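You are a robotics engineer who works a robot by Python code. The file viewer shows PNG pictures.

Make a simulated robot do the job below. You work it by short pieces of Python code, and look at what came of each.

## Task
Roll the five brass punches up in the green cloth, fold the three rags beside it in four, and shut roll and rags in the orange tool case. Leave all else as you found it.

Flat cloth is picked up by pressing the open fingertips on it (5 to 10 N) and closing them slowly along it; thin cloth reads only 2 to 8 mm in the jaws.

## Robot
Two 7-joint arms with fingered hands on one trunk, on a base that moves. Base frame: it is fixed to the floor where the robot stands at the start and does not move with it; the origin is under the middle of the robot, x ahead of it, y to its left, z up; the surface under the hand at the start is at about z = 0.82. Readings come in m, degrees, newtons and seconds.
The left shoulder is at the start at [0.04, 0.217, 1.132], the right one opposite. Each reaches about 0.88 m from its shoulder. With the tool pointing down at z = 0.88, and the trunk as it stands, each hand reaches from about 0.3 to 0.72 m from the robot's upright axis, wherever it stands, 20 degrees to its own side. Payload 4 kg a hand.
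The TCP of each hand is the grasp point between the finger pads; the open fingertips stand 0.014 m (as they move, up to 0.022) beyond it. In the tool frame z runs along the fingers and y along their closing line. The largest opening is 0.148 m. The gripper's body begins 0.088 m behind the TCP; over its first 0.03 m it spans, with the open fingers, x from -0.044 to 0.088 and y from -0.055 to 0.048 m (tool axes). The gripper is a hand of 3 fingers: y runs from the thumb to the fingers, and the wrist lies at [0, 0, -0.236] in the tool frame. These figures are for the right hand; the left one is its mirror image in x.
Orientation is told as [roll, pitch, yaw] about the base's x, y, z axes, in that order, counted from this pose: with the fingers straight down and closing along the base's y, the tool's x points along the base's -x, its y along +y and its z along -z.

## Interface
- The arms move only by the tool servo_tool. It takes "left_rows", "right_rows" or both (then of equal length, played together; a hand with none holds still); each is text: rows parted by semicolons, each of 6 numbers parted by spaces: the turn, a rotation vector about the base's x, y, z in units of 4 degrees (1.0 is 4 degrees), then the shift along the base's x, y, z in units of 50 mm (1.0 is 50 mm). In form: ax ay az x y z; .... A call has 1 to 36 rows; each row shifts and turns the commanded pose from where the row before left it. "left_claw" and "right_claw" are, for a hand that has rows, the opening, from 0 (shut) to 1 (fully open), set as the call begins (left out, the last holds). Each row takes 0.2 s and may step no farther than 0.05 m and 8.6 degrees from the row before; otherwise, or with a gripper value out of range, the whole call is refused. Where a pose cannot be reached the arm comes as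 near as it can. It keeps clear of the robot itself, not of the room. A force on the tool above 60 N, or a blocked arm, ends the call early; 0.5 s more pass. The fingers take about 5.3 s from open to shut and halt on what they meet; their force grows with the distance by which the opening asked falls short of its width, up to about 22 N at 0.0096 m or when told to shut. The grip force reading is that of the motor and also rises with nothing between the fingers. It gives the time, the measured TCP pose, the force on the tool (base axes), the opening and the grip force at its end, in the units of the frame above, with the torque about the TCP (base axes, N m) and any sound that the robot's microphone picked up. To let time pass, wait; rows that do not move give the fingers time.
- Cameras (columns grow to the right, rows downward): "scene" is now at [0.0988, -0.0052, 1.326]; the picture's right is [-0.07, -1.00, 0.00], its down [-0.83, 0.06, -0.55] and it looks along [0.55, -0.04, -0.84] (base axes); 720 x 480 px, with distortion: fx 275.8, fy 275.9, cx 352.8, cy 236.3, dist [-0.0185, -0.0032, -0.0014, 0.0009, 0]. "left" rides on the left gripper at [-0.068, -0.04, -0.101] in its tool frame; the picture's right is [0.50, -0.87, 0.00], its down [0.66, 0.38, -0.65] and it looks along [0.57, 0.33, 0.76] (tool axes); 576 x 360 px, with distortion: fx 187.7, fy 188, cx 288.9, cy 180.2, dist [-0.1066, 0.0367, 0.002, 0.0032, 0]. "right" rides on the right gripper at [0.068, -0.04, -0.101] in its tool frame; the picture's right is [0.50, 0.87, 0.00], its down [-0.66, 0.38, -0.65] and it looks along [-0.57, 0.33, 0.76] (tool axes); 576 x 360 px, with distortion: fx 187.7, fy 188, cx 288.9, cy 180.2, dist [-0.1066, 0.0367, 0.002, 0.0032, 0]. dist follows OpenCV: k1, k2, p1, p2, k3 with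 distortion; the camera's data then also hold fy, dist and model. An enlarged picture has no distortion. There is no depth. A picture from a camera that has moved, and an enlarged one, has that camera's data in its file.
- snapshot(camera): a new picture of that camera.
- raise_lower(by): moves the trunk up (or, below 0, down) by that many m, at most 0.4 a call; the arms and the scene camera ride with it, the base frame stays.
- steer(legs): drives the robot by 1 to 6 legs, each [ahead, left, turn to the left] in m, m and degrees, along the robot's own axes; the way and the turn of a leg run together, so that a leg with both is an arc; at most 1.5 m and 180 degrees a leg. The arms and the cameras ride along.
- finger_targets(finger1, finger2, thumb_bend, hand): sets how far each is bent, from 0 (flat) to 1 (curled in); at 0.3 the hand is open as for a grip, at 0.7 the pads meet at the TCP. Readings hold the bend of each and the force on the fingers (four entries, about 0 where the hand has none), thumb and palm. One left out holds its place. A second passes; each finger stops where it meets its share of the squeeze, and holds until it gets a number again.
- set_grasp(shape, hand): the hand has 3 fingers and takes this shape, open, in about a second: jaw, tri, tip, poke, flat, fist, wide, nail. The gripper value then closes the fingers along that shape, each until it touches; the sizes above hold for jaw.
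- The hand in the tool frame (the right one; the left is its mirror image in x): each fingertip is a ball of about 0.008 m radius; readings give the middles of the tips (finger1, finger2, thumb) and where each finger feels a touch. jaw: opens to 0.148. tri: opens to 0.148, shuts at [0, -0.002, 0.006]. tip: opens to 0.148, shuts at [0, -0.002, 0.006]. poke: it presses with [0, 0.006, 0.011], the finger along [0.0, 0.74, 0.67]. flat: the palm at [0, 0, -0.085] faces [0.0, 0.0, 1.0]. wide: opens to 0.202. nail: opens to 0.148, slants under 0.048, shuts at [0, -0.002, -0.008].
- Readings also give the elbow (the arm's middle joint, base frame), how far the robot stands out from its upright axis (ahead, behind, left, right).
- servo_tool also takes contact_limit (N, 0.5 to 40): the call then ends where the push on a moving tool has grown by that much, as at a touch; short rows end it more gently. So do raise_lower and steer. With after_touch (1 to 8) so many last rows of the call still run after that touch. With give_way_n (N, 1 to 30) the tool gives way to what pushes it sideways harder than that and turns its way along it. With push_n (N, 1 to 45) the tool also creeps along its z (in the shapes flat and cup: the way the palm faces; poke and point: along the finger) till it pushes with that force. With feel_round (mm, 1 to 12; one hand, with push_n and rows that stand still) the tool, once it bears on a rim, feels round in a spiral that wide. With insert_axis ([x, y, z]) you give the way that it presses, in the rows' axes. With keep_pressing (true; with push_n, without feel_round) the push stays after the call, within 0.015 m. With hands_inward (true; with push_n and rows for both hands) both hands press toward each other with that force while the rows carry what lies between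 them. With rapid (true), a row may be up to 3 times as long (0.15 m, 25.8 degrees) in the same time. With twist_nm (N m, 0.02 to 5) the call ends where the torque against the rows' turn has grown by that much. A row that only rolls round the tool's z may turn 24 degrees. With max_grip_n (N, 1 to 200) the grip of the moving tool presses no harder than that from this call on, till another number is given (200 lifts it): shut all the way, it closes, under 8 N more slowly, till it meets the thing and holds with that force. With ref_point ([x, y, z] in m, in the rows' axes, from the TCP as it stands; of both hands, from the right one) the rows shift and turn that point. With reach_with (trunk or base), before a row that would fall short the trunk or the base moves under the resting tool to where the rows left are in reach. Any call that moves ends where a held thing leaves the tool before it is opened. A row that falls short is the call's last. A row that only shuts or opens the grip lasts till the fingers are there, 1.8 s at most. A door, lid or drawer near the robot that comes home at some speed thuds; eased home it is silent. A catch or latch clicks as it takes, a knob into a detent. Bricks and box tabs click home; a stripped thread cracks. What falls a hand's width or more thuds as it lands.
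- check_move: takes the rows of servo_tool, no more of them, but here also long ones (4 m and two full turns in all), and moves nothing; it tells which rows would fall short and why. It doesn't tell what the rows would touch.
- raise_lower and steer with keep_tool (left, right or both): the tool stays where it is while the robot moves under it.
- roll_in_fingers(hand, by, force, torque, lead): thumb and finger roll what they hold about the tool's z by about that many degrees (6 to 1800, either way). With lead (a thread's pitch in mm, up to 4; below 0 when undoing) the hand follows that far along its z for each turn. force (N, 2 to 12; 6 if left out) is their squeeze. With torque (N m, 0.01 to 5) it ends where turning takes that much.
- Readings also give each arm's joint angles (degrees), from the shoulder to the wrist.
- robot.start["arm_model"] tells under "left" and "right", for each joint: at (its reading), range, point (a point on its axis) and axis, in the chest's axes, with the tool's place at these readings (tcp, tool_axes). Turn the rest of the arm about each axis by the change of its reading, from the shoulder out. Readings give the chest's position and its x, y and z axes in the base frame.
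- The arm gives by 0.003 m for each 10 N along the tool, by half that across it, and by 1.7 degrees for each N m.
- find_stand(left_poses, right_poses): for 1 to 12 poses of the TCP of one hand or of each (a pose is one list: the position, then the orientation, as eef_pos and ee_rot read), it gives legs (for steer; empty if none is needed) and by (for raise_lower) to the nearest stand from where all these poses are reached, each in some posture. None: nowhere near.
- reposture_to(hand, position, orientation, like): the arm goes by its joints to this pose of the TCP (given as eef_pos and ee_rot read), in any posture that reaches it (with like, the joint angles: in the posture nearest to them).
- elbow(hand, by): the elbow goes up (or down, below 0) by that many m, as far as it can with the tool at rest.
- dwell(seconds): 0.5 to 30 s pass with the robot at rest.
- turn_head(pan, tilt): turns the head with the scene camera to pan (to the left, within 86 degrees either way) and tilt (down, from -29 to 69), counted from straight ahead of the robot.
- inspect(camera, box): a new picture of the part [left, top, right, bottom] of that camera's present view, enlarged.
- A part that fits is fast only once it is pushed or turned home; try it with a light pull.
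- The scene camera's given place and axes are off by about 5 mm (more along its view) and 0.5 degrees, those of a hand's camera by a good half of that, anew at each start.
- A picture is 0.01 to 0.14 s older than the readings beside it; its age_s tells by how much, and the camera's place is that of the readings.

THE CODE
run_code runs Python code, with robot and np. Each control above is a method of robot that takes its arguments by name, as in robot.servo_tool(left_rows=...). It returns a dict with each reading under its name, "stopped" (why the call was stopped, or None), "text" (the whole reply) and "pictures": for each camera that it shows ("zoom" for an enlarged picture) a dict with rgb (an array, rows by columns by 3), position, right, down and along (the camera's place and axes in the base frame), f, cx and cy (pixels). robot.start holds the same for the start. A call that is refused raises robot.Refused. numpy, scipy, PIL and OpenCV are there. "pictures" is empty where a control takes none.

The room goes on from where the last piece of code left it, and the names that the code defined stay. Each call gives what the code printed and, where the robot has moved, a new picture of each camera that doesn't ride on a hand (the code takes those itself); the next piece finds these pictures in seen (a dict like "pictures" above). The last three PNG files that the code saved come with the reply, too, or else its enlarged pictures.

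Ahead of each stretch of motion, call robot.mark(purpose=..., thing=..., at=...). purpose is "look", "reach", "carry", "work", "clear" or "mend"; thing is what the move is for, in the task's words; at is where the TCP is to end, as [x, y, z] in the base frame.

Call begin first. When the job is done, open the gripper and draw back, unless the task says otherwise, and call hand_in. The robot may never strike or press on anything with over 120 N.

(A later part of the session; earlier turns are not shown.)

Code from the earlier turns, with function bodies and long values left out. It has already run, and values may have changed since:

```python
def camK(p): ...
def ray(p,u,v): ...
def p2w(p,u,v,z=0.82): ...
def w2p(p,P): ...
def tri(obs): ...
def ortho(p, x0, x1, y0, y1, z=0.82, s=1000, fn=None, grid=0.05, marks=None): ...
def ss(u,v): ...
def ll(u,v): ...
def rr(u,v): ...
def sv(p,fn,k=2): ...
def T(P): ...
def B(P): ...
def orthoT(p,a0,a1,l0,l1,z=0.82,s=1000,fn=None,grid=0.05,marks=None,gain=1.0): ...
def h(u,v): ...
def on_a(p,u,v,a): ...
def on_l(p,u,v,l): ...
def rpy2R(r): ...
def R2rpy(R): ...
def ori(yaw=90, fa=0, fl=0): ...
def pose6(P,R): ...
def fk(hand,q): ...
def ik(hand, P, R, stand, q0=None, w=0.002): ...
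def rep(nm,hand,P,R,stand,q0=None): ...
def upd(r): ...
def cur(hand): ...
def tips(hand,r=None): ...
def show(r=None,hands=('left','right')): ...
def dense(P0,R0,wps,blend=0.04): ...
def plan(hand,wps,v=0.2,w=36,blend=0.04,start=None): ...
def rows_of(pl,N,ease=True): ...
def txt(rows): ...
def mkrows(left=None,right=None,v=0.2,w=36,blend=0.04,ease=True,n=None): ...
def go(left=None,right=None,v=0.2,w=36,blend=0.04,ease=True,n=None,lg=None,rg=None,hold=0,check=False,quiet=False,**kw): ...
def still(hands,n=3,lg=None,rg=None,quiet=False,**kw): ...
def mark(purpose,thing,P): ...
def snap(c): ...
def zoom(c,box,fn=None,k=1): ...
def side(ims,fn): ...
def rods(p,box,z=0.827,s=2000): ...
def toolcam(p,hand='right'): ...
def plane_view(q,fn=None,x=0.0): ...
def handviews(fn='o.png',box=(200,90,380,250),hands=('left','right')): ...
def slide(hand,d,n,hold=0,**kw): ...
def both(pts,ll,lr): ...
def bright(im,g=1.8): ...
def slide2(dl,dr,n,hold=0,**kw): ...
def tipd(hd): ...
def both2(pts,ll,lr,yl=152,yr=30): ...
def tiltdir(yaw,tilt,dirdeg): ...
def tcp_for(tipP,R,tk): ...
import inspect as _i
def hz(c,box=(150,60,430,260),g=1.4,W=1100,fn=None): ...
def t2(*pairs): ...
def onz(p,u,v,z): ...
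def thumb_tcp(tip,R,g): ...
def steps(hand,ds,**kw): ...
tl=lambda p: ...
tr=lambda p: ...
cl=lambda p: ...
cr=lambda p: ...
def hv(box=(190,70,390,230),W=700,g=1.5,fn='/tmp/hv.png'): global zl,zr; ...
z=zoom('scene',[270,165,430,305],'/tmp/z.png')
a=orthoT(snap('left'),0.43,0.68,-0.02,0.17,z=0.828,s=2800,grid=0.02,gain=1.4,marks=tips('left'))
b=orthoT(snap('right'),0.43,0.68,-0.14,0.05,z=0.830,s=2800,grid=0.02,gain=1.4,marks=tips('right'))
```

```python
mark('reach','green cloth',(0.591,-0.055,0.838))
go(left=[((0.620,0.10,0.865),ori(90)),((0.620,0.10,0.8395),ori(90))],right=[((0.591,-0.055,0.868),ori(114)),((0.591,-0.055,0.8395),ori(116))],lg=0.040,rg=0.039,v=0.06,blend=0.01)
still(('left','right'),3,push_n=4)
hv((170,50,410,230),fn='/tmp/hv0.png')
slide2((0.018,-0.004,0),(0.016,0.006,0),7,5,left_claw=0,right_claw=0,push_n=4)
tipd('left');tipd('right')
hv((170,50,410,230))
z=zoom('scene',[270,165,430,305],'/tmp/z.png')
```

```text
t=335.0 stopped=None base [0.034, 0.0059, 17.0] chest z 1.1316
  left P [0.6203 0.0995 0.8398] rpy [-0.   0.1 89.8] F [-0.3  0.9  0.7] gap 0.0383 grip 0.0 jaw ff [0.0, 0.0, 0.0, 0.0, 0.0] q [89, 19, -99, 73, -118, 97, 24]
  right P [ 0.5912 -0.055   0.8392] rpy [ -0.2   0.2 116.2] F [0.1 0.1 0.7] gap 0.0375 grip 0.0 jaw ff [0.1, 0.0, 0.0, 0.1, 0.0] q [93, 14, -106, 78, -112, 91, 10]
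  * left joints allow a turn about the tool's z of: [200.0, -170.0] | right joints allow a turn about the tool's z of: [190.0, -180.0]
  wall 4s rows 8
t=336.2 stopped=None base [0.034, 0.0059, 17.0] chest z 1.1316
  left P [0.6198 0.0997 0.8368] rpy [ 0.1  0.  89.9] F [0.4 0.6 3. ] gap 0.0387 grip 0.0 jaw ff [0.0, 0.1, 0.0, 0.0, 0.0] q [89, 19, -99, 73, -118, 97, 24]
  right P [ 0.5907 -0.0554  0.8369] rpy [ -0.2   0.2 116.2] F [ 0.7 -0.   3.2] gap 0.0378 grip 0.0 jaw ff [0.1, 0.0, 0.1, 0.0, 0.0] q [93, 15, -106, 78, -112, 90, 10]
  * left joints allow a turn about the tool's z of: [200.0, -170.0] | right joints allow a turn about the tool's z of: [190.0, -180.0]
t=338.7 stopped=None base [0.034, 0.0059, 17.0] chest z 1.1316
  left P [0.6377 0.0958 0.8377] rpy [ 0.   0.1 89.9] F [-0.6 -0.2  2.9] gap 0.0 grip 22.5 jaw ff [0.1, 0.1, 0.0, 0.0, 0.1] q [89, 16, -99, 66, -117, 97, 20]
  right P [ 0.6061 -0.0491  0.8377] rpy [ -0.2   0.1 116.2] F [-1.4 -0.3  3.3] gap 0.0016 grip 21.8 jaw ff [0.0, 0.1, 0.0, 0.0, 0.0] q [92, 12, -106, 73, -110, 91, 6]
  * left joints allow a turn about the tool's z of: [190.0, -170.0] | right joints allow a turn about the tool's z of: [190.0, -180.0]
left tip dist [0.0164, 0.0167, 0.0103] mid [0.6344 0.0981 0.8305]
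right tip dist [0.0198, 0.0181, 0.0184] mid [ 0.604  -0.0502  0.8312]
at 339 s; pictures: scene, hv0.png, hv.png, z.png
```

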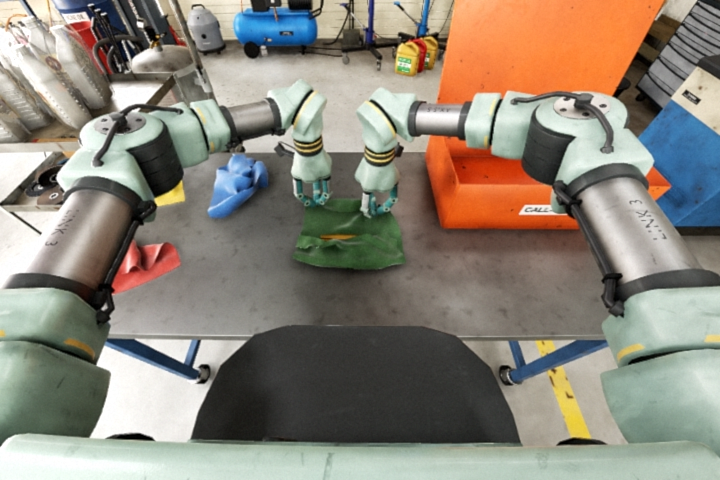

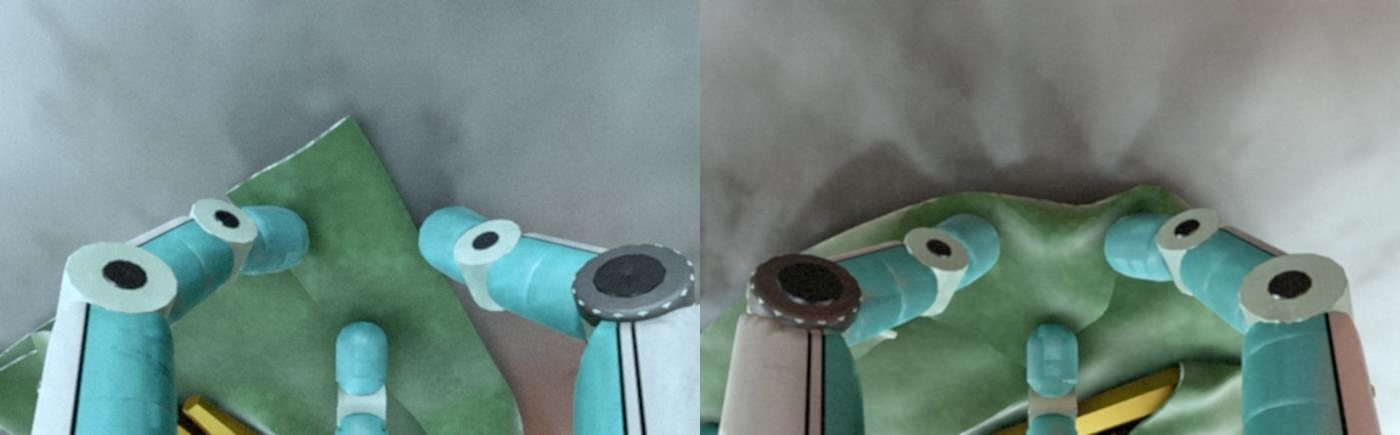

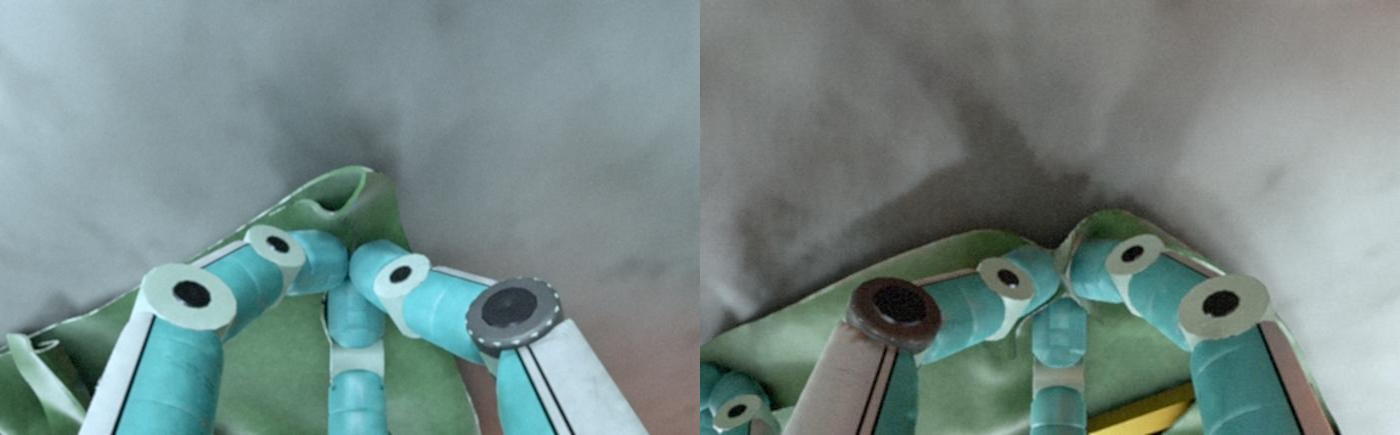

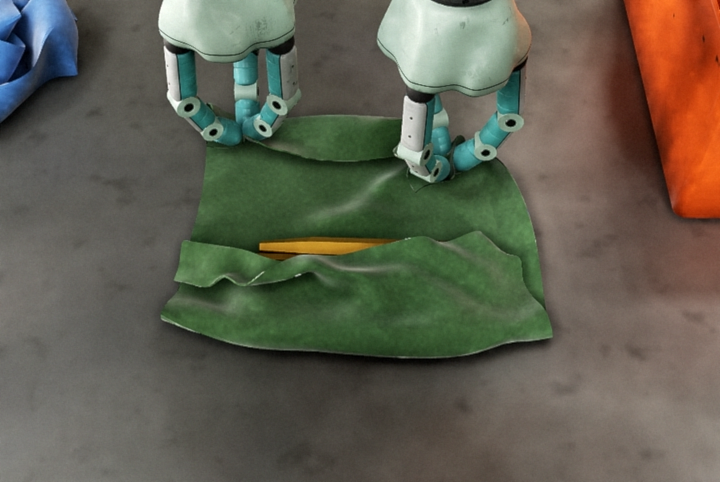

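```python
mark('work','green cloth',(0.58,-0.05,0.885))
go(left=[((0.615,0.094,0.895),ori(90))],right=[((0.585,-0.052,0.880),ori(112))],n=6)
tipd('left');tipd('right')
hv((150,40,430,240))
z=zoom('scene',[270,165,430,305],'/tmp/z.png')
```

```text
t=340.5 stopped=None base [0.034, 0.0059, 17.0] chest z 1.1316
  left P [0.6149 0.094  0.8934] rpy [-0.   0.1 90.3] F [0.2 0.4 0.2] gap 0.0 grip 22.0 jaw ff [0.0, 0.0, 0.0, 0.1, 0.1] q [94, 19, -98, 75, -116, 102, 24]
  right P [ 0.5858 -0.052   0.8782] rpy [  0.4  -0.1 111.7] F [ 0.7 -0.4 -0.6] gap 0.0013 grip 22.1 jaw ff [0.1, 0.1, 0.0, 0.0, 0.0] q [97, 15, -104, 80, -110, 94, 13]
  * left joints allow a turn about the tool's z of: [200.0, -170.0] | right joints allow a turn about the tool's z of: [180.0, -180.0]
  wall 10s rows 6
left tip dist [0.0164, 0.0167, 0.0103] mid [0.6116 0.0963 0.8862]
right tip dist [0.0192, 0.0181, 0.0164] mid [ 0.5842 -0.0529  0.8719]
at 340 s; pictures: scene, hv.png, z.png
```

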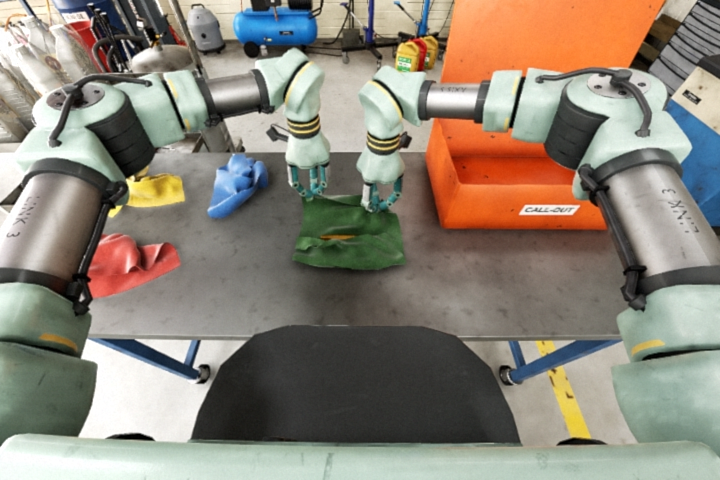

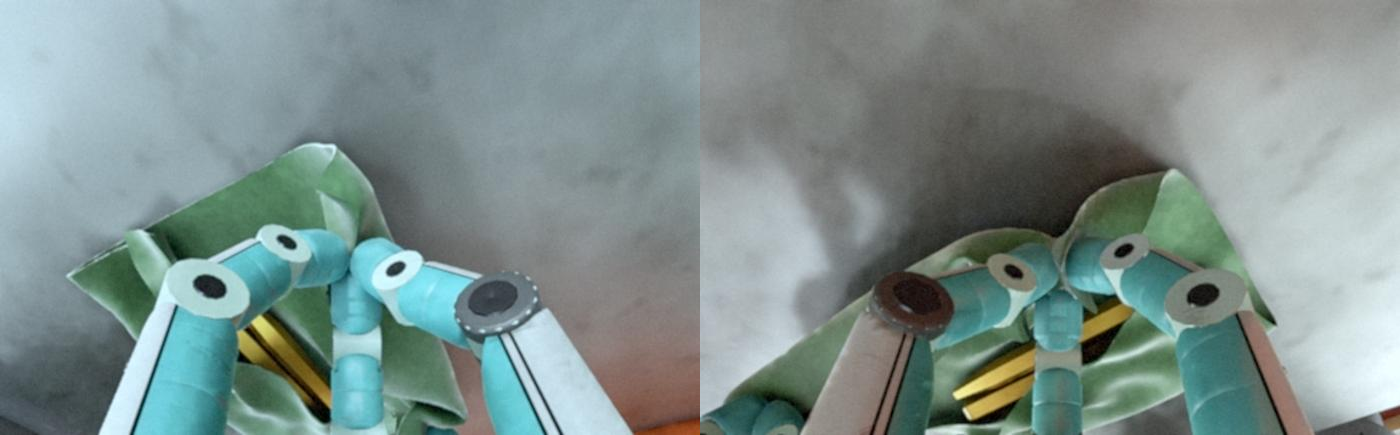

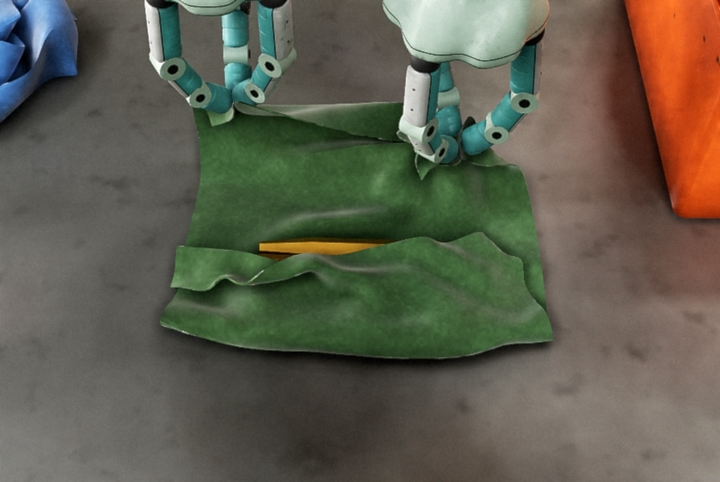

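```python
go(left=[((0.57,0.092,0.925),ori(90))],right=[((0.562,-0.060,0.908),ori(105))],n=6,hold=2)
tipd('left');tipd('right')
hv((150,40,430,240))
z=zoom('scene',[270,150,430,305],'/tmp/z.png')
```

```text
t=342.1 stopped=None base [0.034, 0.0059, 17.0] chest z 1.1316
  left P [0.57   0.0921 0.9251] rpy [-0.2  0.1 89.8] F [0.7 0.5 0.7] gap 0.0 grip 21.3 jaw ff [0.0, 0.0, 0.0, 0.0, 0.0] q [98, 23, -97, 89, -116, 104, 32]
  right P [ 0.5619 -0.06    0.9082] rpy [  0.    0.  105.1] F [ 0.1  0.3 -1.6] gap 0.0013 grip 22.5 jaw ff [0.0, 0.1, 0.1, 0.1, 0.0] q [100, 18, -103, 88, -110, 97, 24]
  * left joints allow a turn about the tool's z of: [200.0, -170.0] | right joints allow a turn about the tool's z of: [180.0, -190.0]
  wall 8s rows 8
left tip dist [0.0164, 0.0167, 0.0103] mid [0.5668 0.0944 0.9179]
right tip dist [0.0192, 0.0181, 0.0164] mid [ 0.5602 -0.0606  0.9019]
at 342 s; pictures: scene, hv.png, z.png
```

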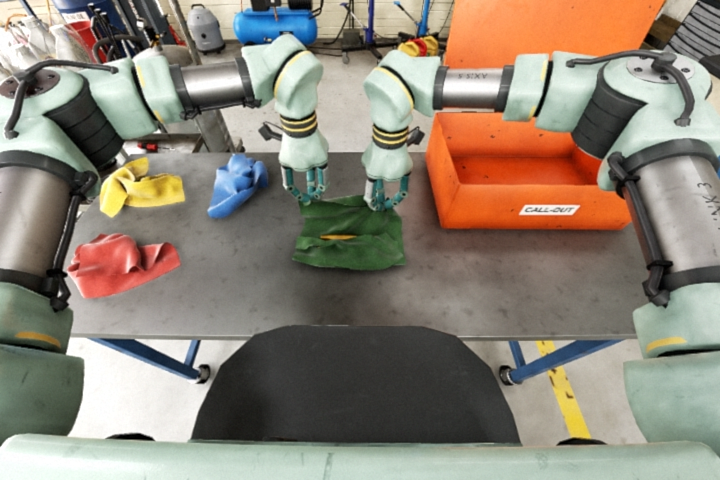

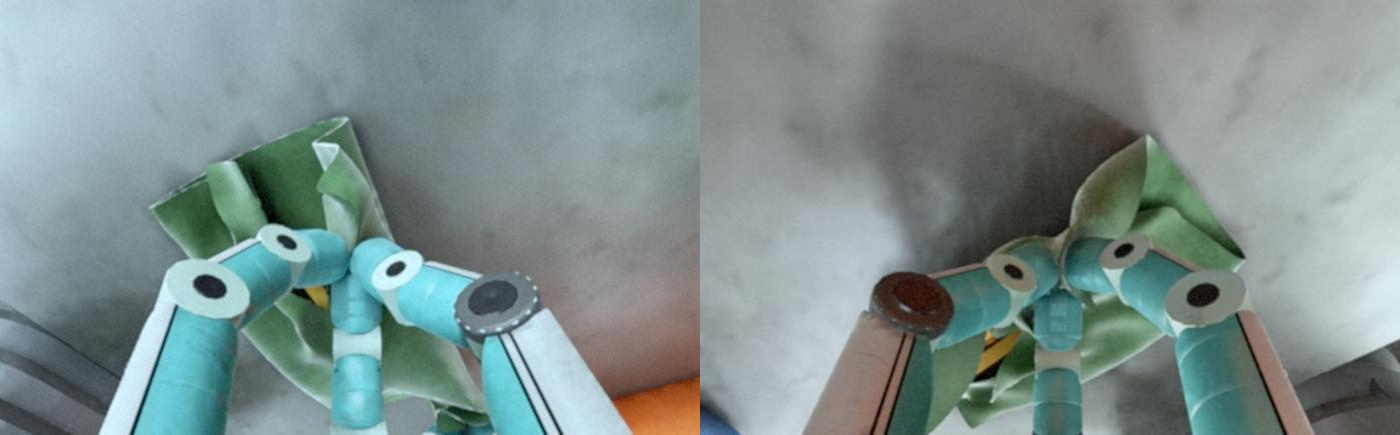

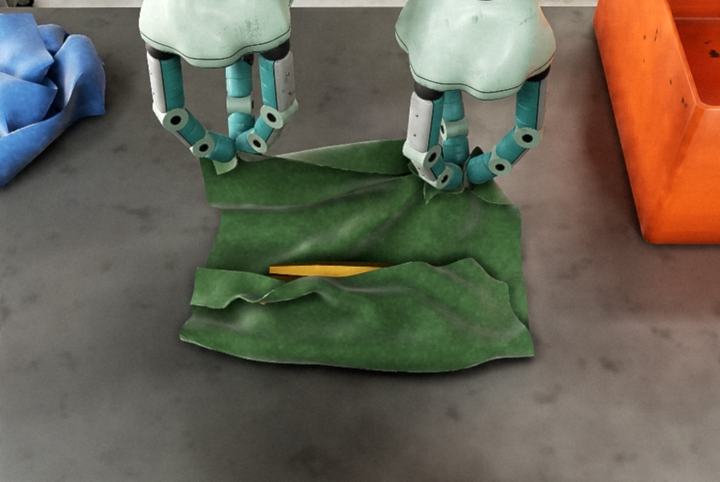

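```python
still('right',2,right_claw=0,max_grip_n=1.5)
go(right=[((0.562,-0.068,0.928),ori(103))],n=7,hold=1,contact_limit=3)
tipd('right')
hv((150,40,430,240))
z=zoom('scene',[270,150,430,305],'/tmp/z.png')
```

```text
t=343.1 stopped=None base [0.034, 0.0059, 17.0] chest z 1.1316
  right P [ 0.5619 -0.0601  0.9084] rpy [ -0.    0.1 105.2] F [ 0.3  0.  -1.3] gap 0.0 grip 2.5 jaw ff [0.0, 0.0, 0.0, 0.1, 0.1] q [100, 18, -103, 88, -110, 97, 24]
  * right joints allow a turn about the tool's z of: [180.0, -190.0]
t=345.0 stopped=None base [0.034, 0.0059, 17.0] chest z 1.1316
  right P [ 0.562  -0.0678  0.9277] rpy [ -0.3   0.1 103.2] F [ 0.2 -0.2 -0.7] gap 0.0 grip 1.5 jaw ff [0.1, 0.1, 0.1, 0.1, 0.0] q [102, 19, -102, 89, -109, 98, 24]
  * right joints allow a turn about the tool's z of: [170.0, -190.0]
  wall 11s rows 8
right tip dist [0.0205, 0.0171, 0.0168] mid [ 0.5598 -0.0687  0.9203]
at 345 s; pictures: scene, hv.png, z.png
```

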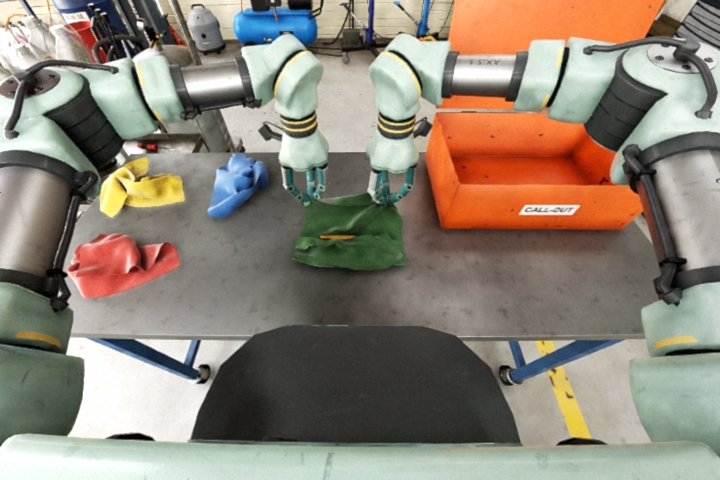

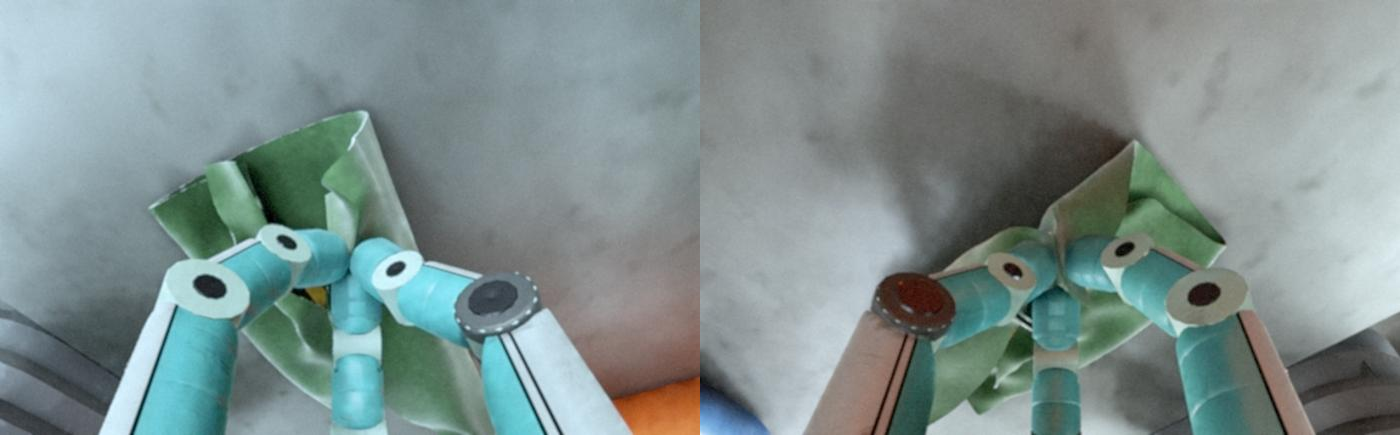

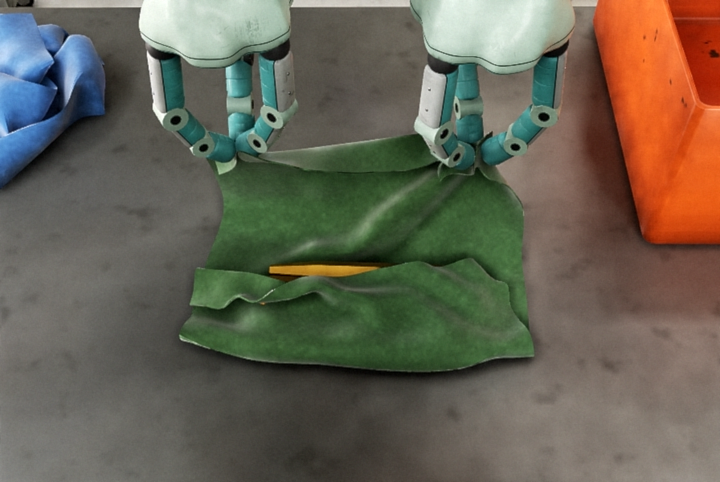

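```python
go(right=[((0.556,-0.078,0.946),ori(98))],n=6,hold=1,contact_limit=3)
tipd('right')
hv((150,40,430,240))
z=zoom('scene',[270,140,430,295],'/tmp/z.png')
```

```text
t=347.1 stopped=None base [0.034, 0.0059, 17.0] chest z 1.1316
  right P [ 0.5564 -0.078   0.9457] rpy [-0.2 -0.3 97.6] F [ 0.1  0.6 -1.2] gap 0.0 grip 1.0 jaw ff [0.1, 0.1, 0.0, 0.0, 0.1] q [104, 21, -101, 91, -109, 100, 29]
  * right joints allow a turn about the tool's z of: [170.0, -200.0]
  wall 9s rows 7
right tip dist [0.0192, 0.018, 0.0169] mid [ 0.5545 -0.0789  0.9384]
at 347 s; pictures: scene, hv.png, z.png
```

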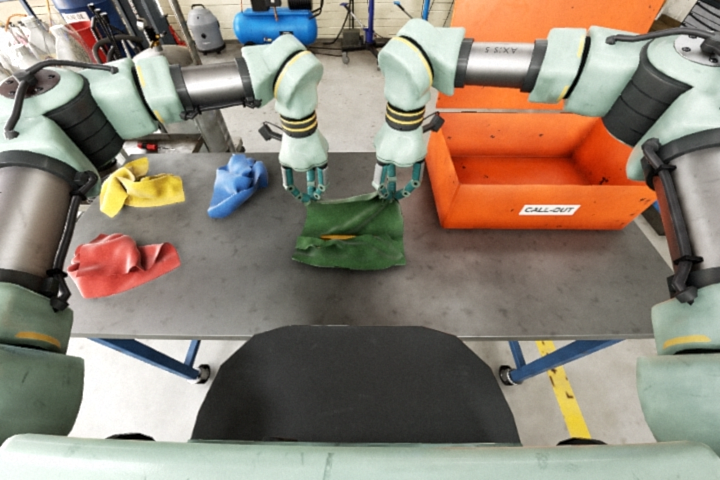

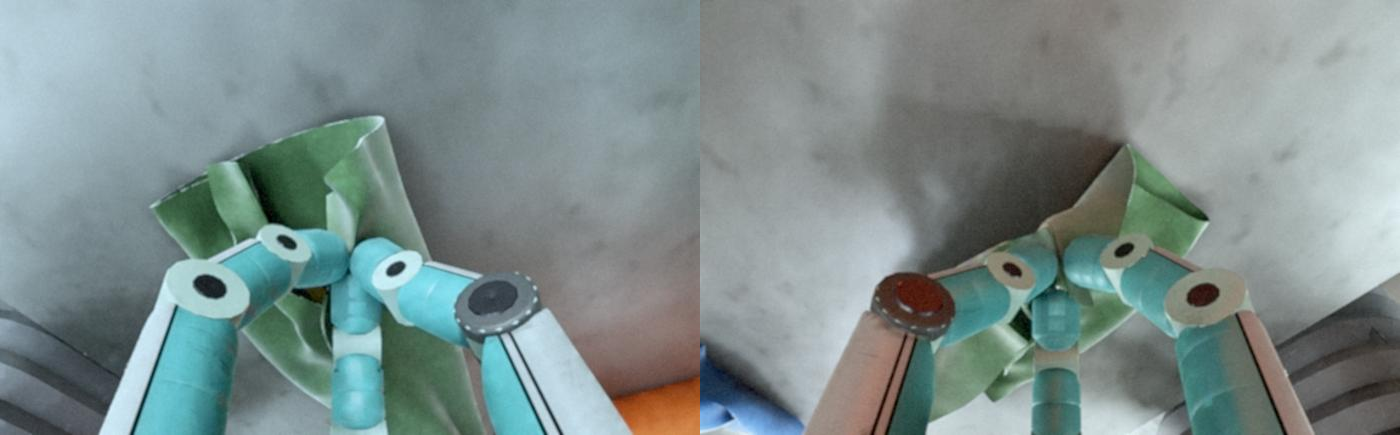

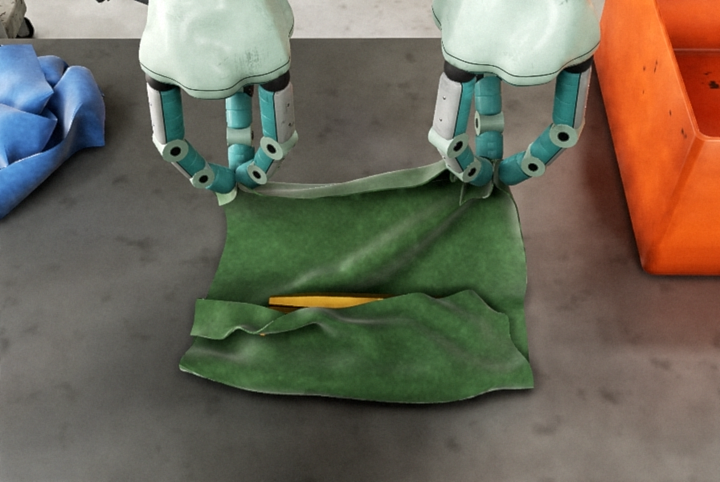

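```python
mark('work','green cloth',(0.432,-0.078,0.85))
go(left=[((0.52,0.094,0.942),ori(90)),((0.467,0.095,0.92),ori(90)),((0.436,0.096,0.872),ori(90)),((0.428,0.096,0.854),ori(90))],
   right=[((0.52,-0.078,0.941),ori(95)),((0.47,-0.078,0.916),ori(92)),((0.441,-0.078,0.870),ori(90)),((0.433,-0.078,0.854),ori(90))],v=0.07,blend=0.02,right_claw=0,left_claw=0,max_grip_n=200,hold=1)
tipd('left');tipd('right')
hv((150,20,430,220))
z=zoom('scene',[270,185,430,325],'/tmp/z.png')
```

```text
t=350.5 stopped=None base [0.034, 0.0059, 17.0] chest z 1.1316
  left P [0.4275 0.0961 0.8543] rpy [ 0.2 -0.3 90.3] F [1.  0.2 2.2] gap 0.0 grip 22.2 jaw ff [0.0, 0.0, 0.0, 0.0, 0.0] q [89, 30, -97, 122, -126, 102, 61]
  right P [ 0.4322 -0.0779  0.8548] rpy [ 0.2  0.1 90.3] F [1.2 0.3 1.8] gap 0.0007 grip 21.6 jaw ff [0.1, 0.0, 0.0, 0.0, 0.0] q [93, 26, -102, 120, -122, 95, 64]
  * left joints allow a turn about the tool's z of: [240.0, -140.0] | right joints allow a turn about the tool's z of: [140.0, -240.0]
  wall 21s rows 16
left tip dist [0.0164, 0.0167, 0.0103] mid [0.4242 0.0985 0.8472]
right tip dist [0.0171, 0.0155, 0.0141] mid [ 0.4298 -0.078   0.849 ]
at 350 s; pictures: scene, hv.png, z.png
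```

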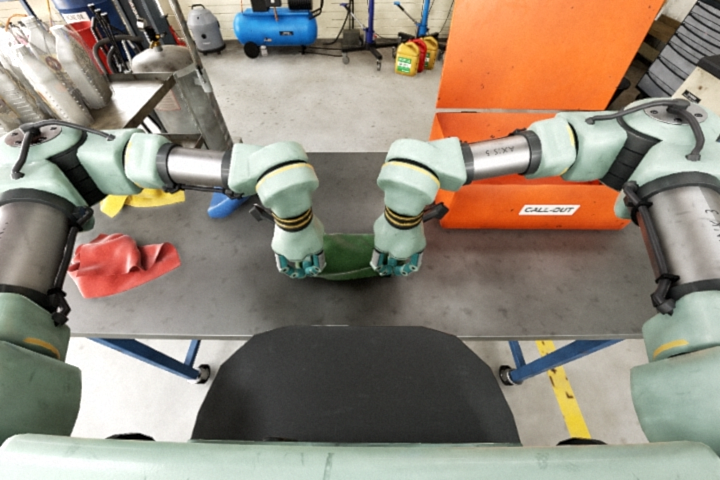

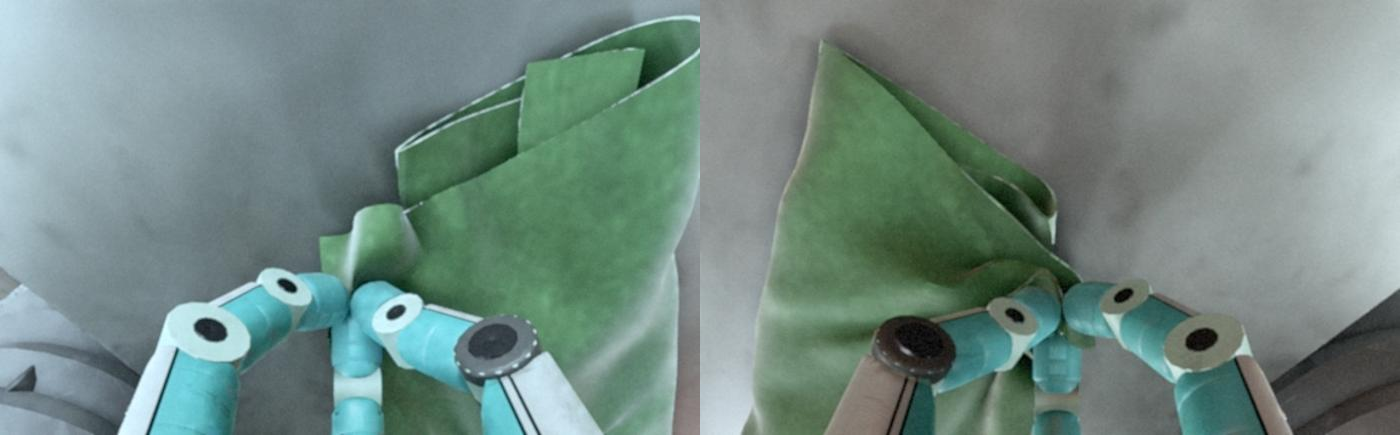

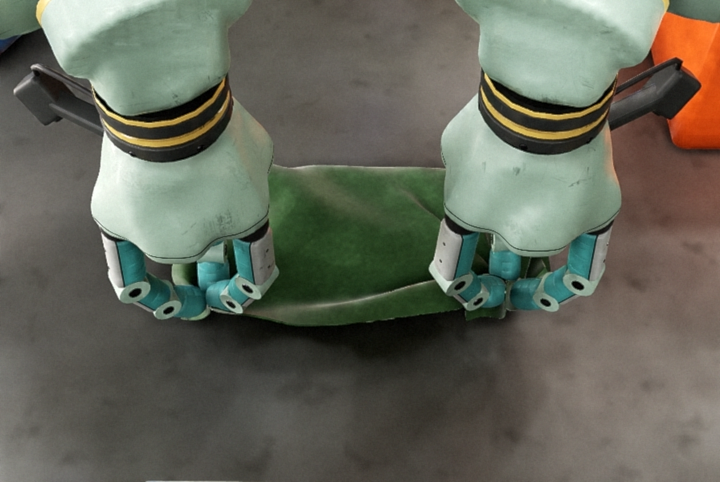

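```python
mark('clear','green cloth',(0.40,-0.09,0.88))
go(left=[((0.426,0.099,0.852),ori(90))],right=[((0.431,-0.082,0.852),ori(90))],n=1,hold=2,lg=0.03,rg=0.03,quiet=True)
go(left=[((0.405,0.103,0.846),ori(90)),((0.385,0.108,0.846),ori(90)),((0.385,0.115,0.885),ori(88))],right=[((0.41,-0.087,0.846),ori(90)),((0.39,-0.093,0.846),ori(90)),((0.39,-0.10,0.885),ori(92))],v=0.08,blend=0.01,quiet=True)
mark('reach','roll',(0.48,-0.125,0.90))
go(left=[((0.48,0.15,0.905),ori(60))],right=[((0.48,-0.128,0.905),ori(120))],lg=0.115,rg=0.115,v=0.1,hold=5)
z=zoom('scene',[270,190,430,320],'/tmp/z.png')
hv((170,60,410,260))
a=orthoT(snap('left'),0.37,0.58,0.0,0.18,z=0.828,s=3000,grid=0.02,gain=1.4)
b=orthoT(snap('right'),0.37,0.58,-0.16,0.02,z=0.828,s=3000,grid=0.02,gain=1.4)
side([a,b],'/tmp/o2.png')
```

```text
t=355.9 stopped=None base [0.034, 0.0059, 17.0] chest z 1.1316
  left P [0.4801 0.1495 0.9048] rpy [-0.1  0.2 60.1] F [0.3 0.5 1.2] gap 0.1143 grip 0.0 jaw ff [0.1, 0.0, 0.1, 0.1, 0.1] q [99, 37, -100, 114, -116, 99, 16]
  right P [ 0.4804 -0.1278  0.9046] rpy [ -0.2   0.1 120. ] F [-0.5 -0.4 -0.6] gap 0.1138 grip 0.0 jaw ff [0.0, 0.0, 0.1, 0.0, 0.0] q [102, 32, -105, 113, -112, 94, 21]
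  * left joints allow a turn about the tool's z of: [190.0, -190.0] | right joints allow a turn about the tool's z of: [190.0, -190.0]
  wall 2s rows 13
at 356 s; pictures: scene, z.png, hv.png, o2.png
```

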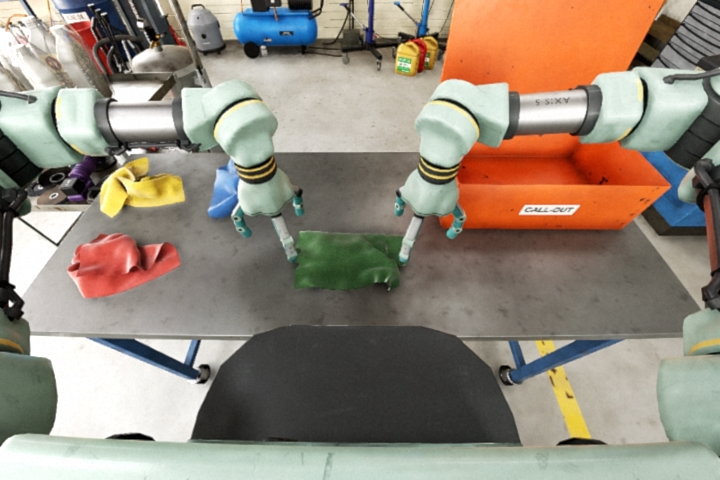

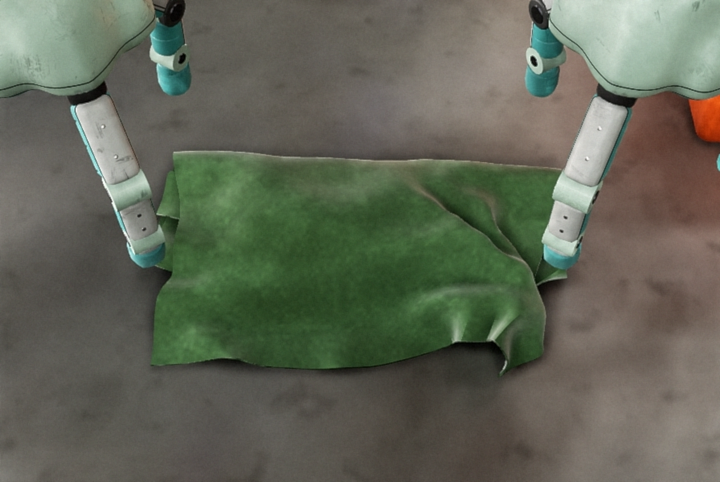

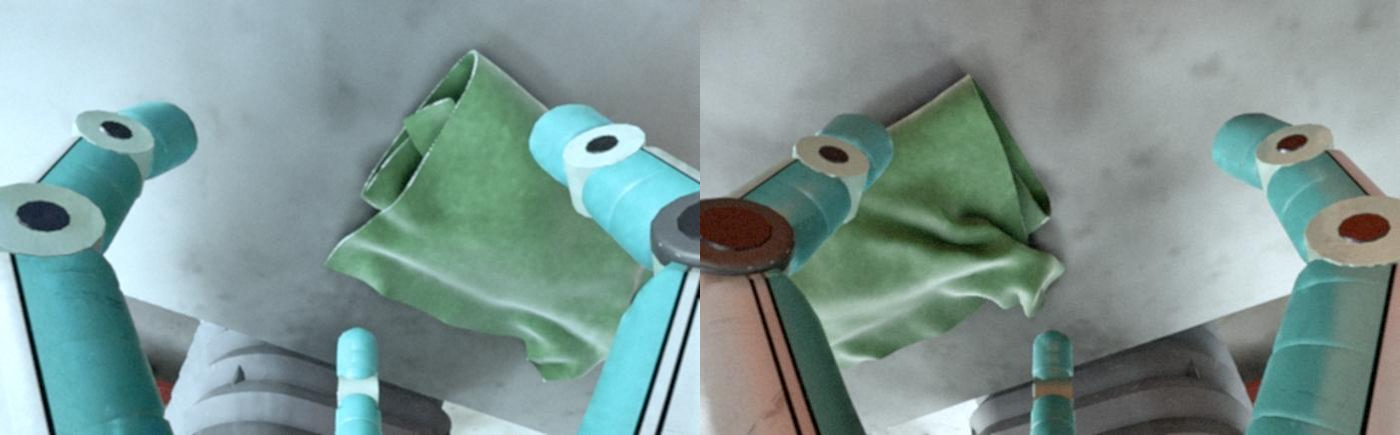

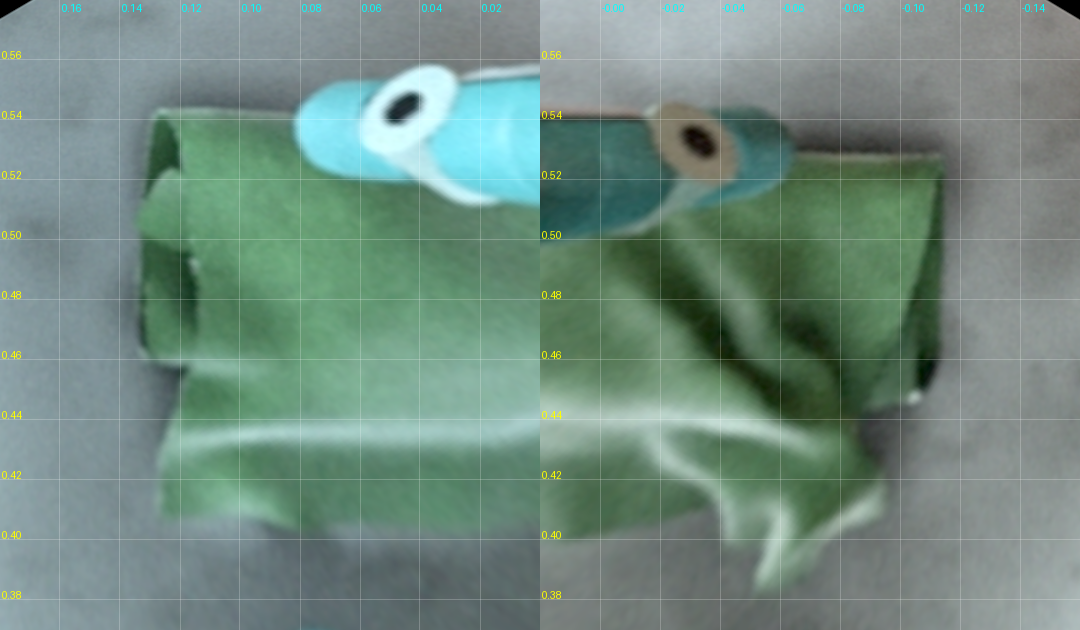

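```python
mark('reach','roll',(0.486,-0.130,0.838))
go(left=[((0.500,0.149,0.87),ori(60)),((0.500,0.149,0.8385),ori(60))],right=[((0.486,-0.130,0.87),ori(120)),((0.486,-0.130,0.8385),ori(120))],v=0.1,blend=0.01)
print(tips('left').round(4),tips('right').round(4))
hv((150,50,430,260))
z=zoom('scene',[270,190,430,320],'/tmp/z.png')
```

```text
t=357.4 stopped=None base [0.034, 0.0059, 17.0] chest z 1.1316
  left P [0.5004 0.1497 0.8384] rpy [ 0.2 -0.2 60.1] F [0.5 0.8 1.4] gap 0.1143 grip 0.0 jaw ff [0.0, 0.0, 0.0, 0.0, 0.0] q [92, 35, -103, 108, -121, 94, 16]
  right P [ 0.4854 -0.1301  0.8386] rpy [  0.4  -0.2 120. ] F [ 0.3 -0.3  0.7] gap 0.1138 grip 0.1 jaw ff [0.0, 0.0, 0.1, 0.0, 0.0] q [95, 32, -108, 111, -117, 89, 22]
  * left joints allow a turn about the tool's z of: [190.0, -190.0] | right joints allow a turn about the tool's z of: [180.0, -200.0]
  wall 5s rows 5
[[0.5006 0.2157 0.8327]
 [0.4434 0.1169 0.8323]
 [0.5571 0.1178 0.8316]] [[ 0.4856 -0.1951  0.8317]
 [ 0.4288 -0.0974  0.8327]
 [ 0.5418 -0.098   0.8328]]
at 357 s; pictures: scene, hv.png, z.png
```

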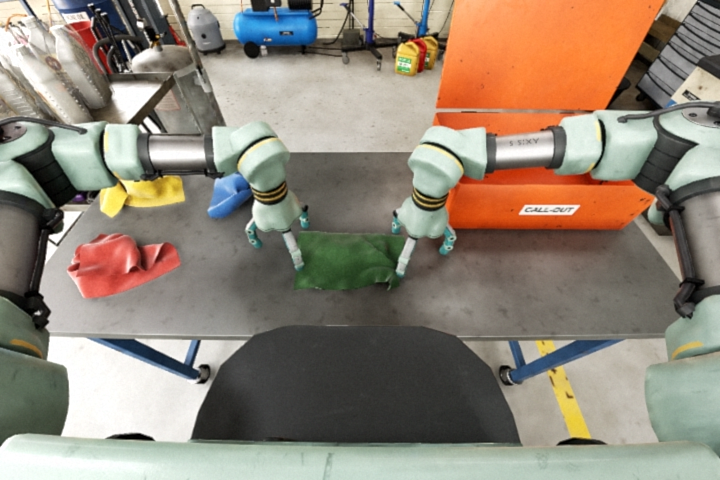

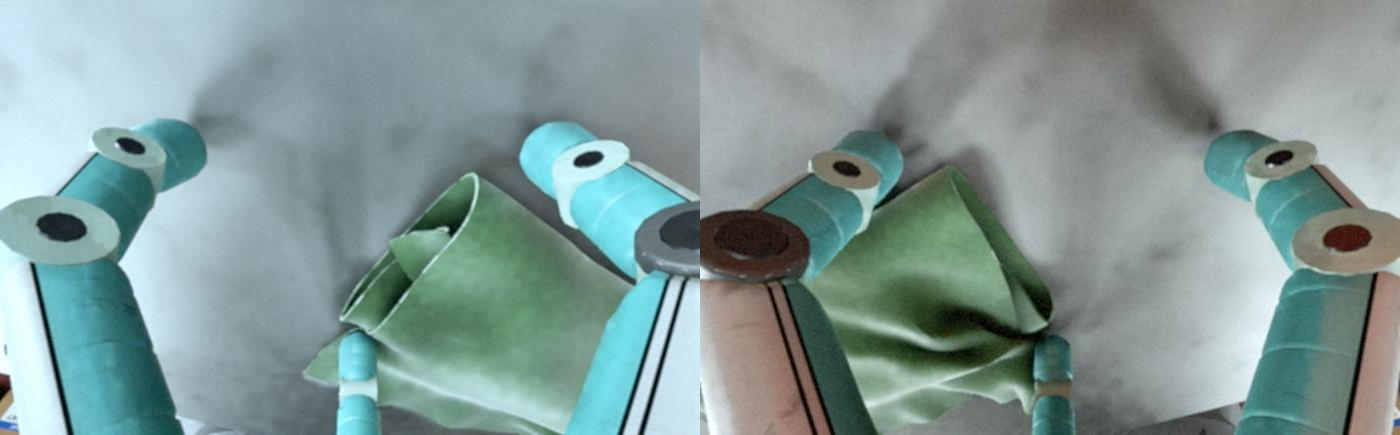

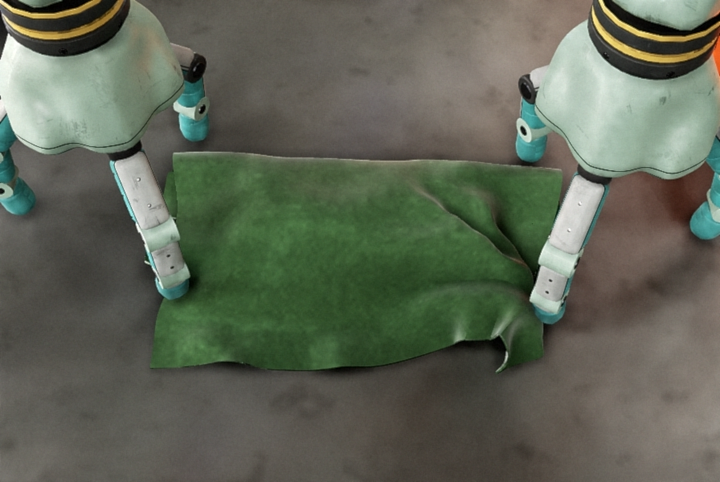

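```python
slide2((0,-0.005,0),(0,0.005,0),2,2,push_n=12)
print(tips('left').round(4),tips('right').round(4))
slide2((0,-0.032,0),(0,0.029,0),19,7,left_claw=0,right_claw=0,push_n=12,max_grip_n=200)
tipd('left');tipd('right')
print(tips('left').round(4),tips('right').round(4))
hv((170,50,410,250))
z=zoom('scene',[270,190,430,320],'/tmp/z.png')
```

```text
t=358.8 stopped=None base [0.0339, 0.0058, 17.0] chest z 1.1317
  left P [0.5    0.1439 0.8338] rpy [ 0.4  0.1 60.1] F [-0.1  1.7 12.3] gap 0.1149 grip 0.2 jaw ff [2.7, 0.0, 0.0, 0.0, 1.5] q [91, 34, -103, 107, -121, 93, 15]
  right P [ 0.4859 -0.1251  0.8342] rpy [  0.3  -0.5 120. ] F [-0.6 -3.1 11.8] gap 0.1155 grip 0.0 jaw ff [2.1, 0.0, 0.1, 0.0, 3.0] q [94, 31, -108, 110, -117, 88, 22]
  * left joints allow a turn about the tool's z of: [190.0, -180.0] | right joints allow a turn about the tool's z of: [180.0, -200.0]
[[0.4998 0.2107 0.8277]
 [0.4421 0.1116 0.8287]
 [0.5567 0.1119 0.8267]] [[ 0.4866 -0.1924  0.829 ]
 [ 0.4284 -0.0924  0.8287]
 [ 0.5423 -0.093   0.8286]]
t=364.6 stopped=None base [0.034, 0.0058, 17.0] chest z 1.1317
  left P [0.499  0.1114 0.8343] rpy [ 0.3 -0.1 60.1] F [-1.9  0.9 10.4] gap 0.08 grip 0.1 jaw ff [2.5, 0.1, 0.0, 0.0, 0.0] q [90, 30, -102, 106, -121, 94, 19]
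  right P [ 0.4877 -0.0965  0.8303] rpy [ -0.1  -0.1 119.8] F [ 1.4 -4.7 13.4] gap 0.0144 grip 22.3 jaw ff [0.0, 0.1, 0.0, 0.0, 0.0] q [93, 27, -107, 108, -118, 89, 25]
  * left joints allow a turn about the tool's z of: [200.0, -180.0] | right joints allow a turn about the tool's z of: [180.0, -200.0]
left tip dist [0.067, 0.1049, 0.0776] mid [0.5127 0.1167 0.8291]
right tip dist [0.0101, 0.01, 0.0142] mid [ 0.4906 -0.0989  0.8294]
[[0.4998 0.1677 0.8287]
 [0.4823 0.1031 0.8296]
 [0.5561 0.0792 0.8291]] [[ 0.4934 -0.1026  0.8299]
 [ 0.4834 -0.1013  0.8296]
 [ 0.4948 -0.0928  0.8287]]
at 365 s; pictures: scene, hv.png, z.png
```

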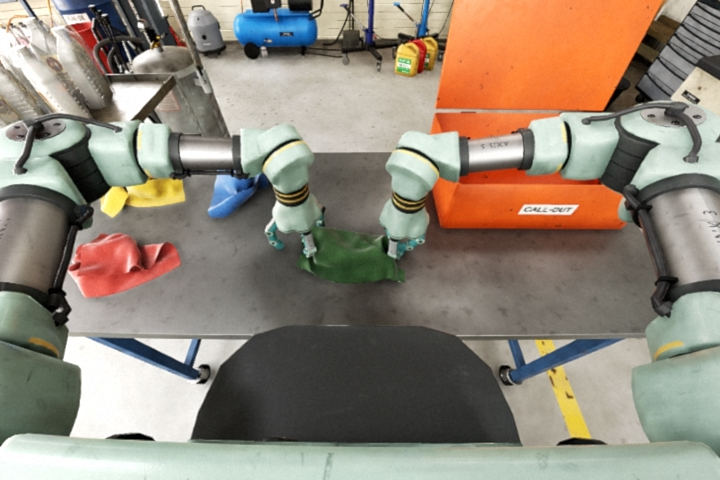

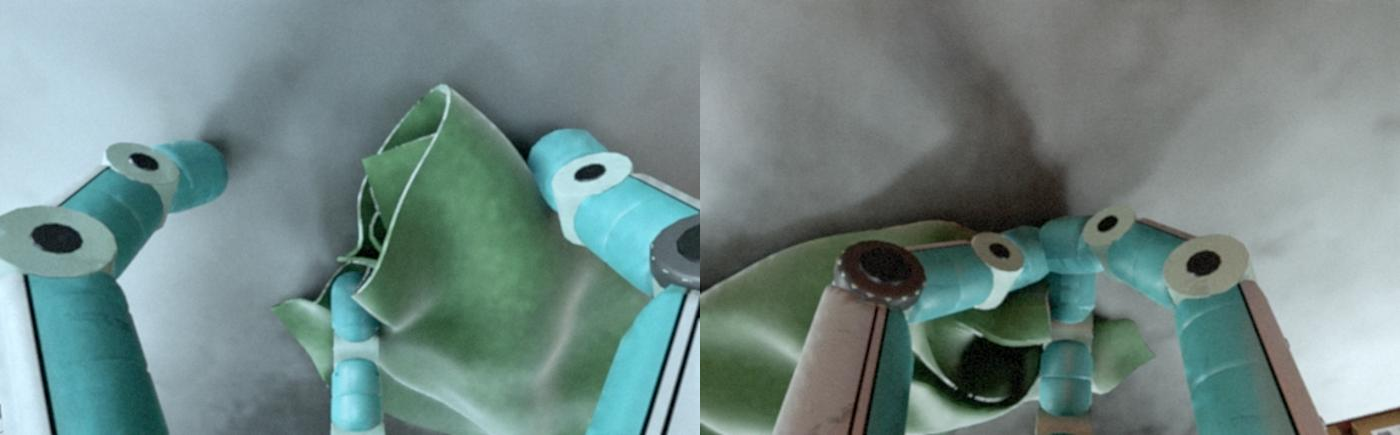

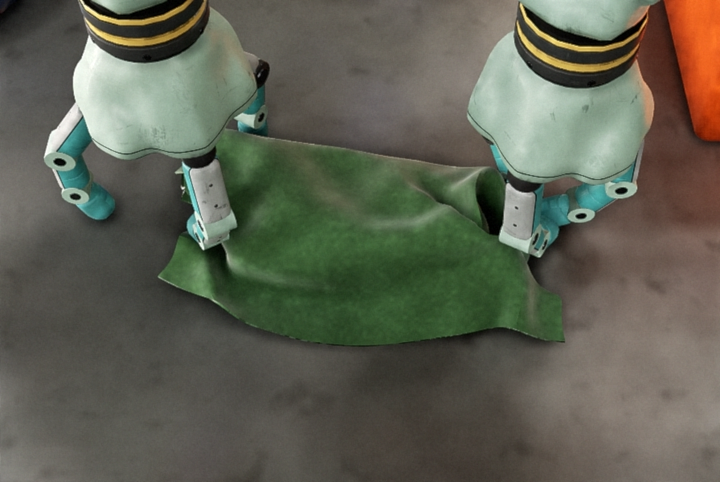

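```python
zl=hz('left',(230,60,390,230),W=900,g=1.6); zr=hz('right',(200,110,380,250),W=1100,g=1.9)
zs=hz('scene',(280,210,420,300),g=1.6,W=1400,fn='/tmp/zs.png')
r=LAST if 'LAST' in globals() else None
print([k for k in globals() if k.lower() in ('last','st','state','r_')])
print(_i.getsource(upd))
```

```text
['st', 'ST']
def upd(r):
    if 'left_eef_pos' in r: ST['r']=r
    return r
at 366 s; pictures: hl.png, hr.png, zs.png
```

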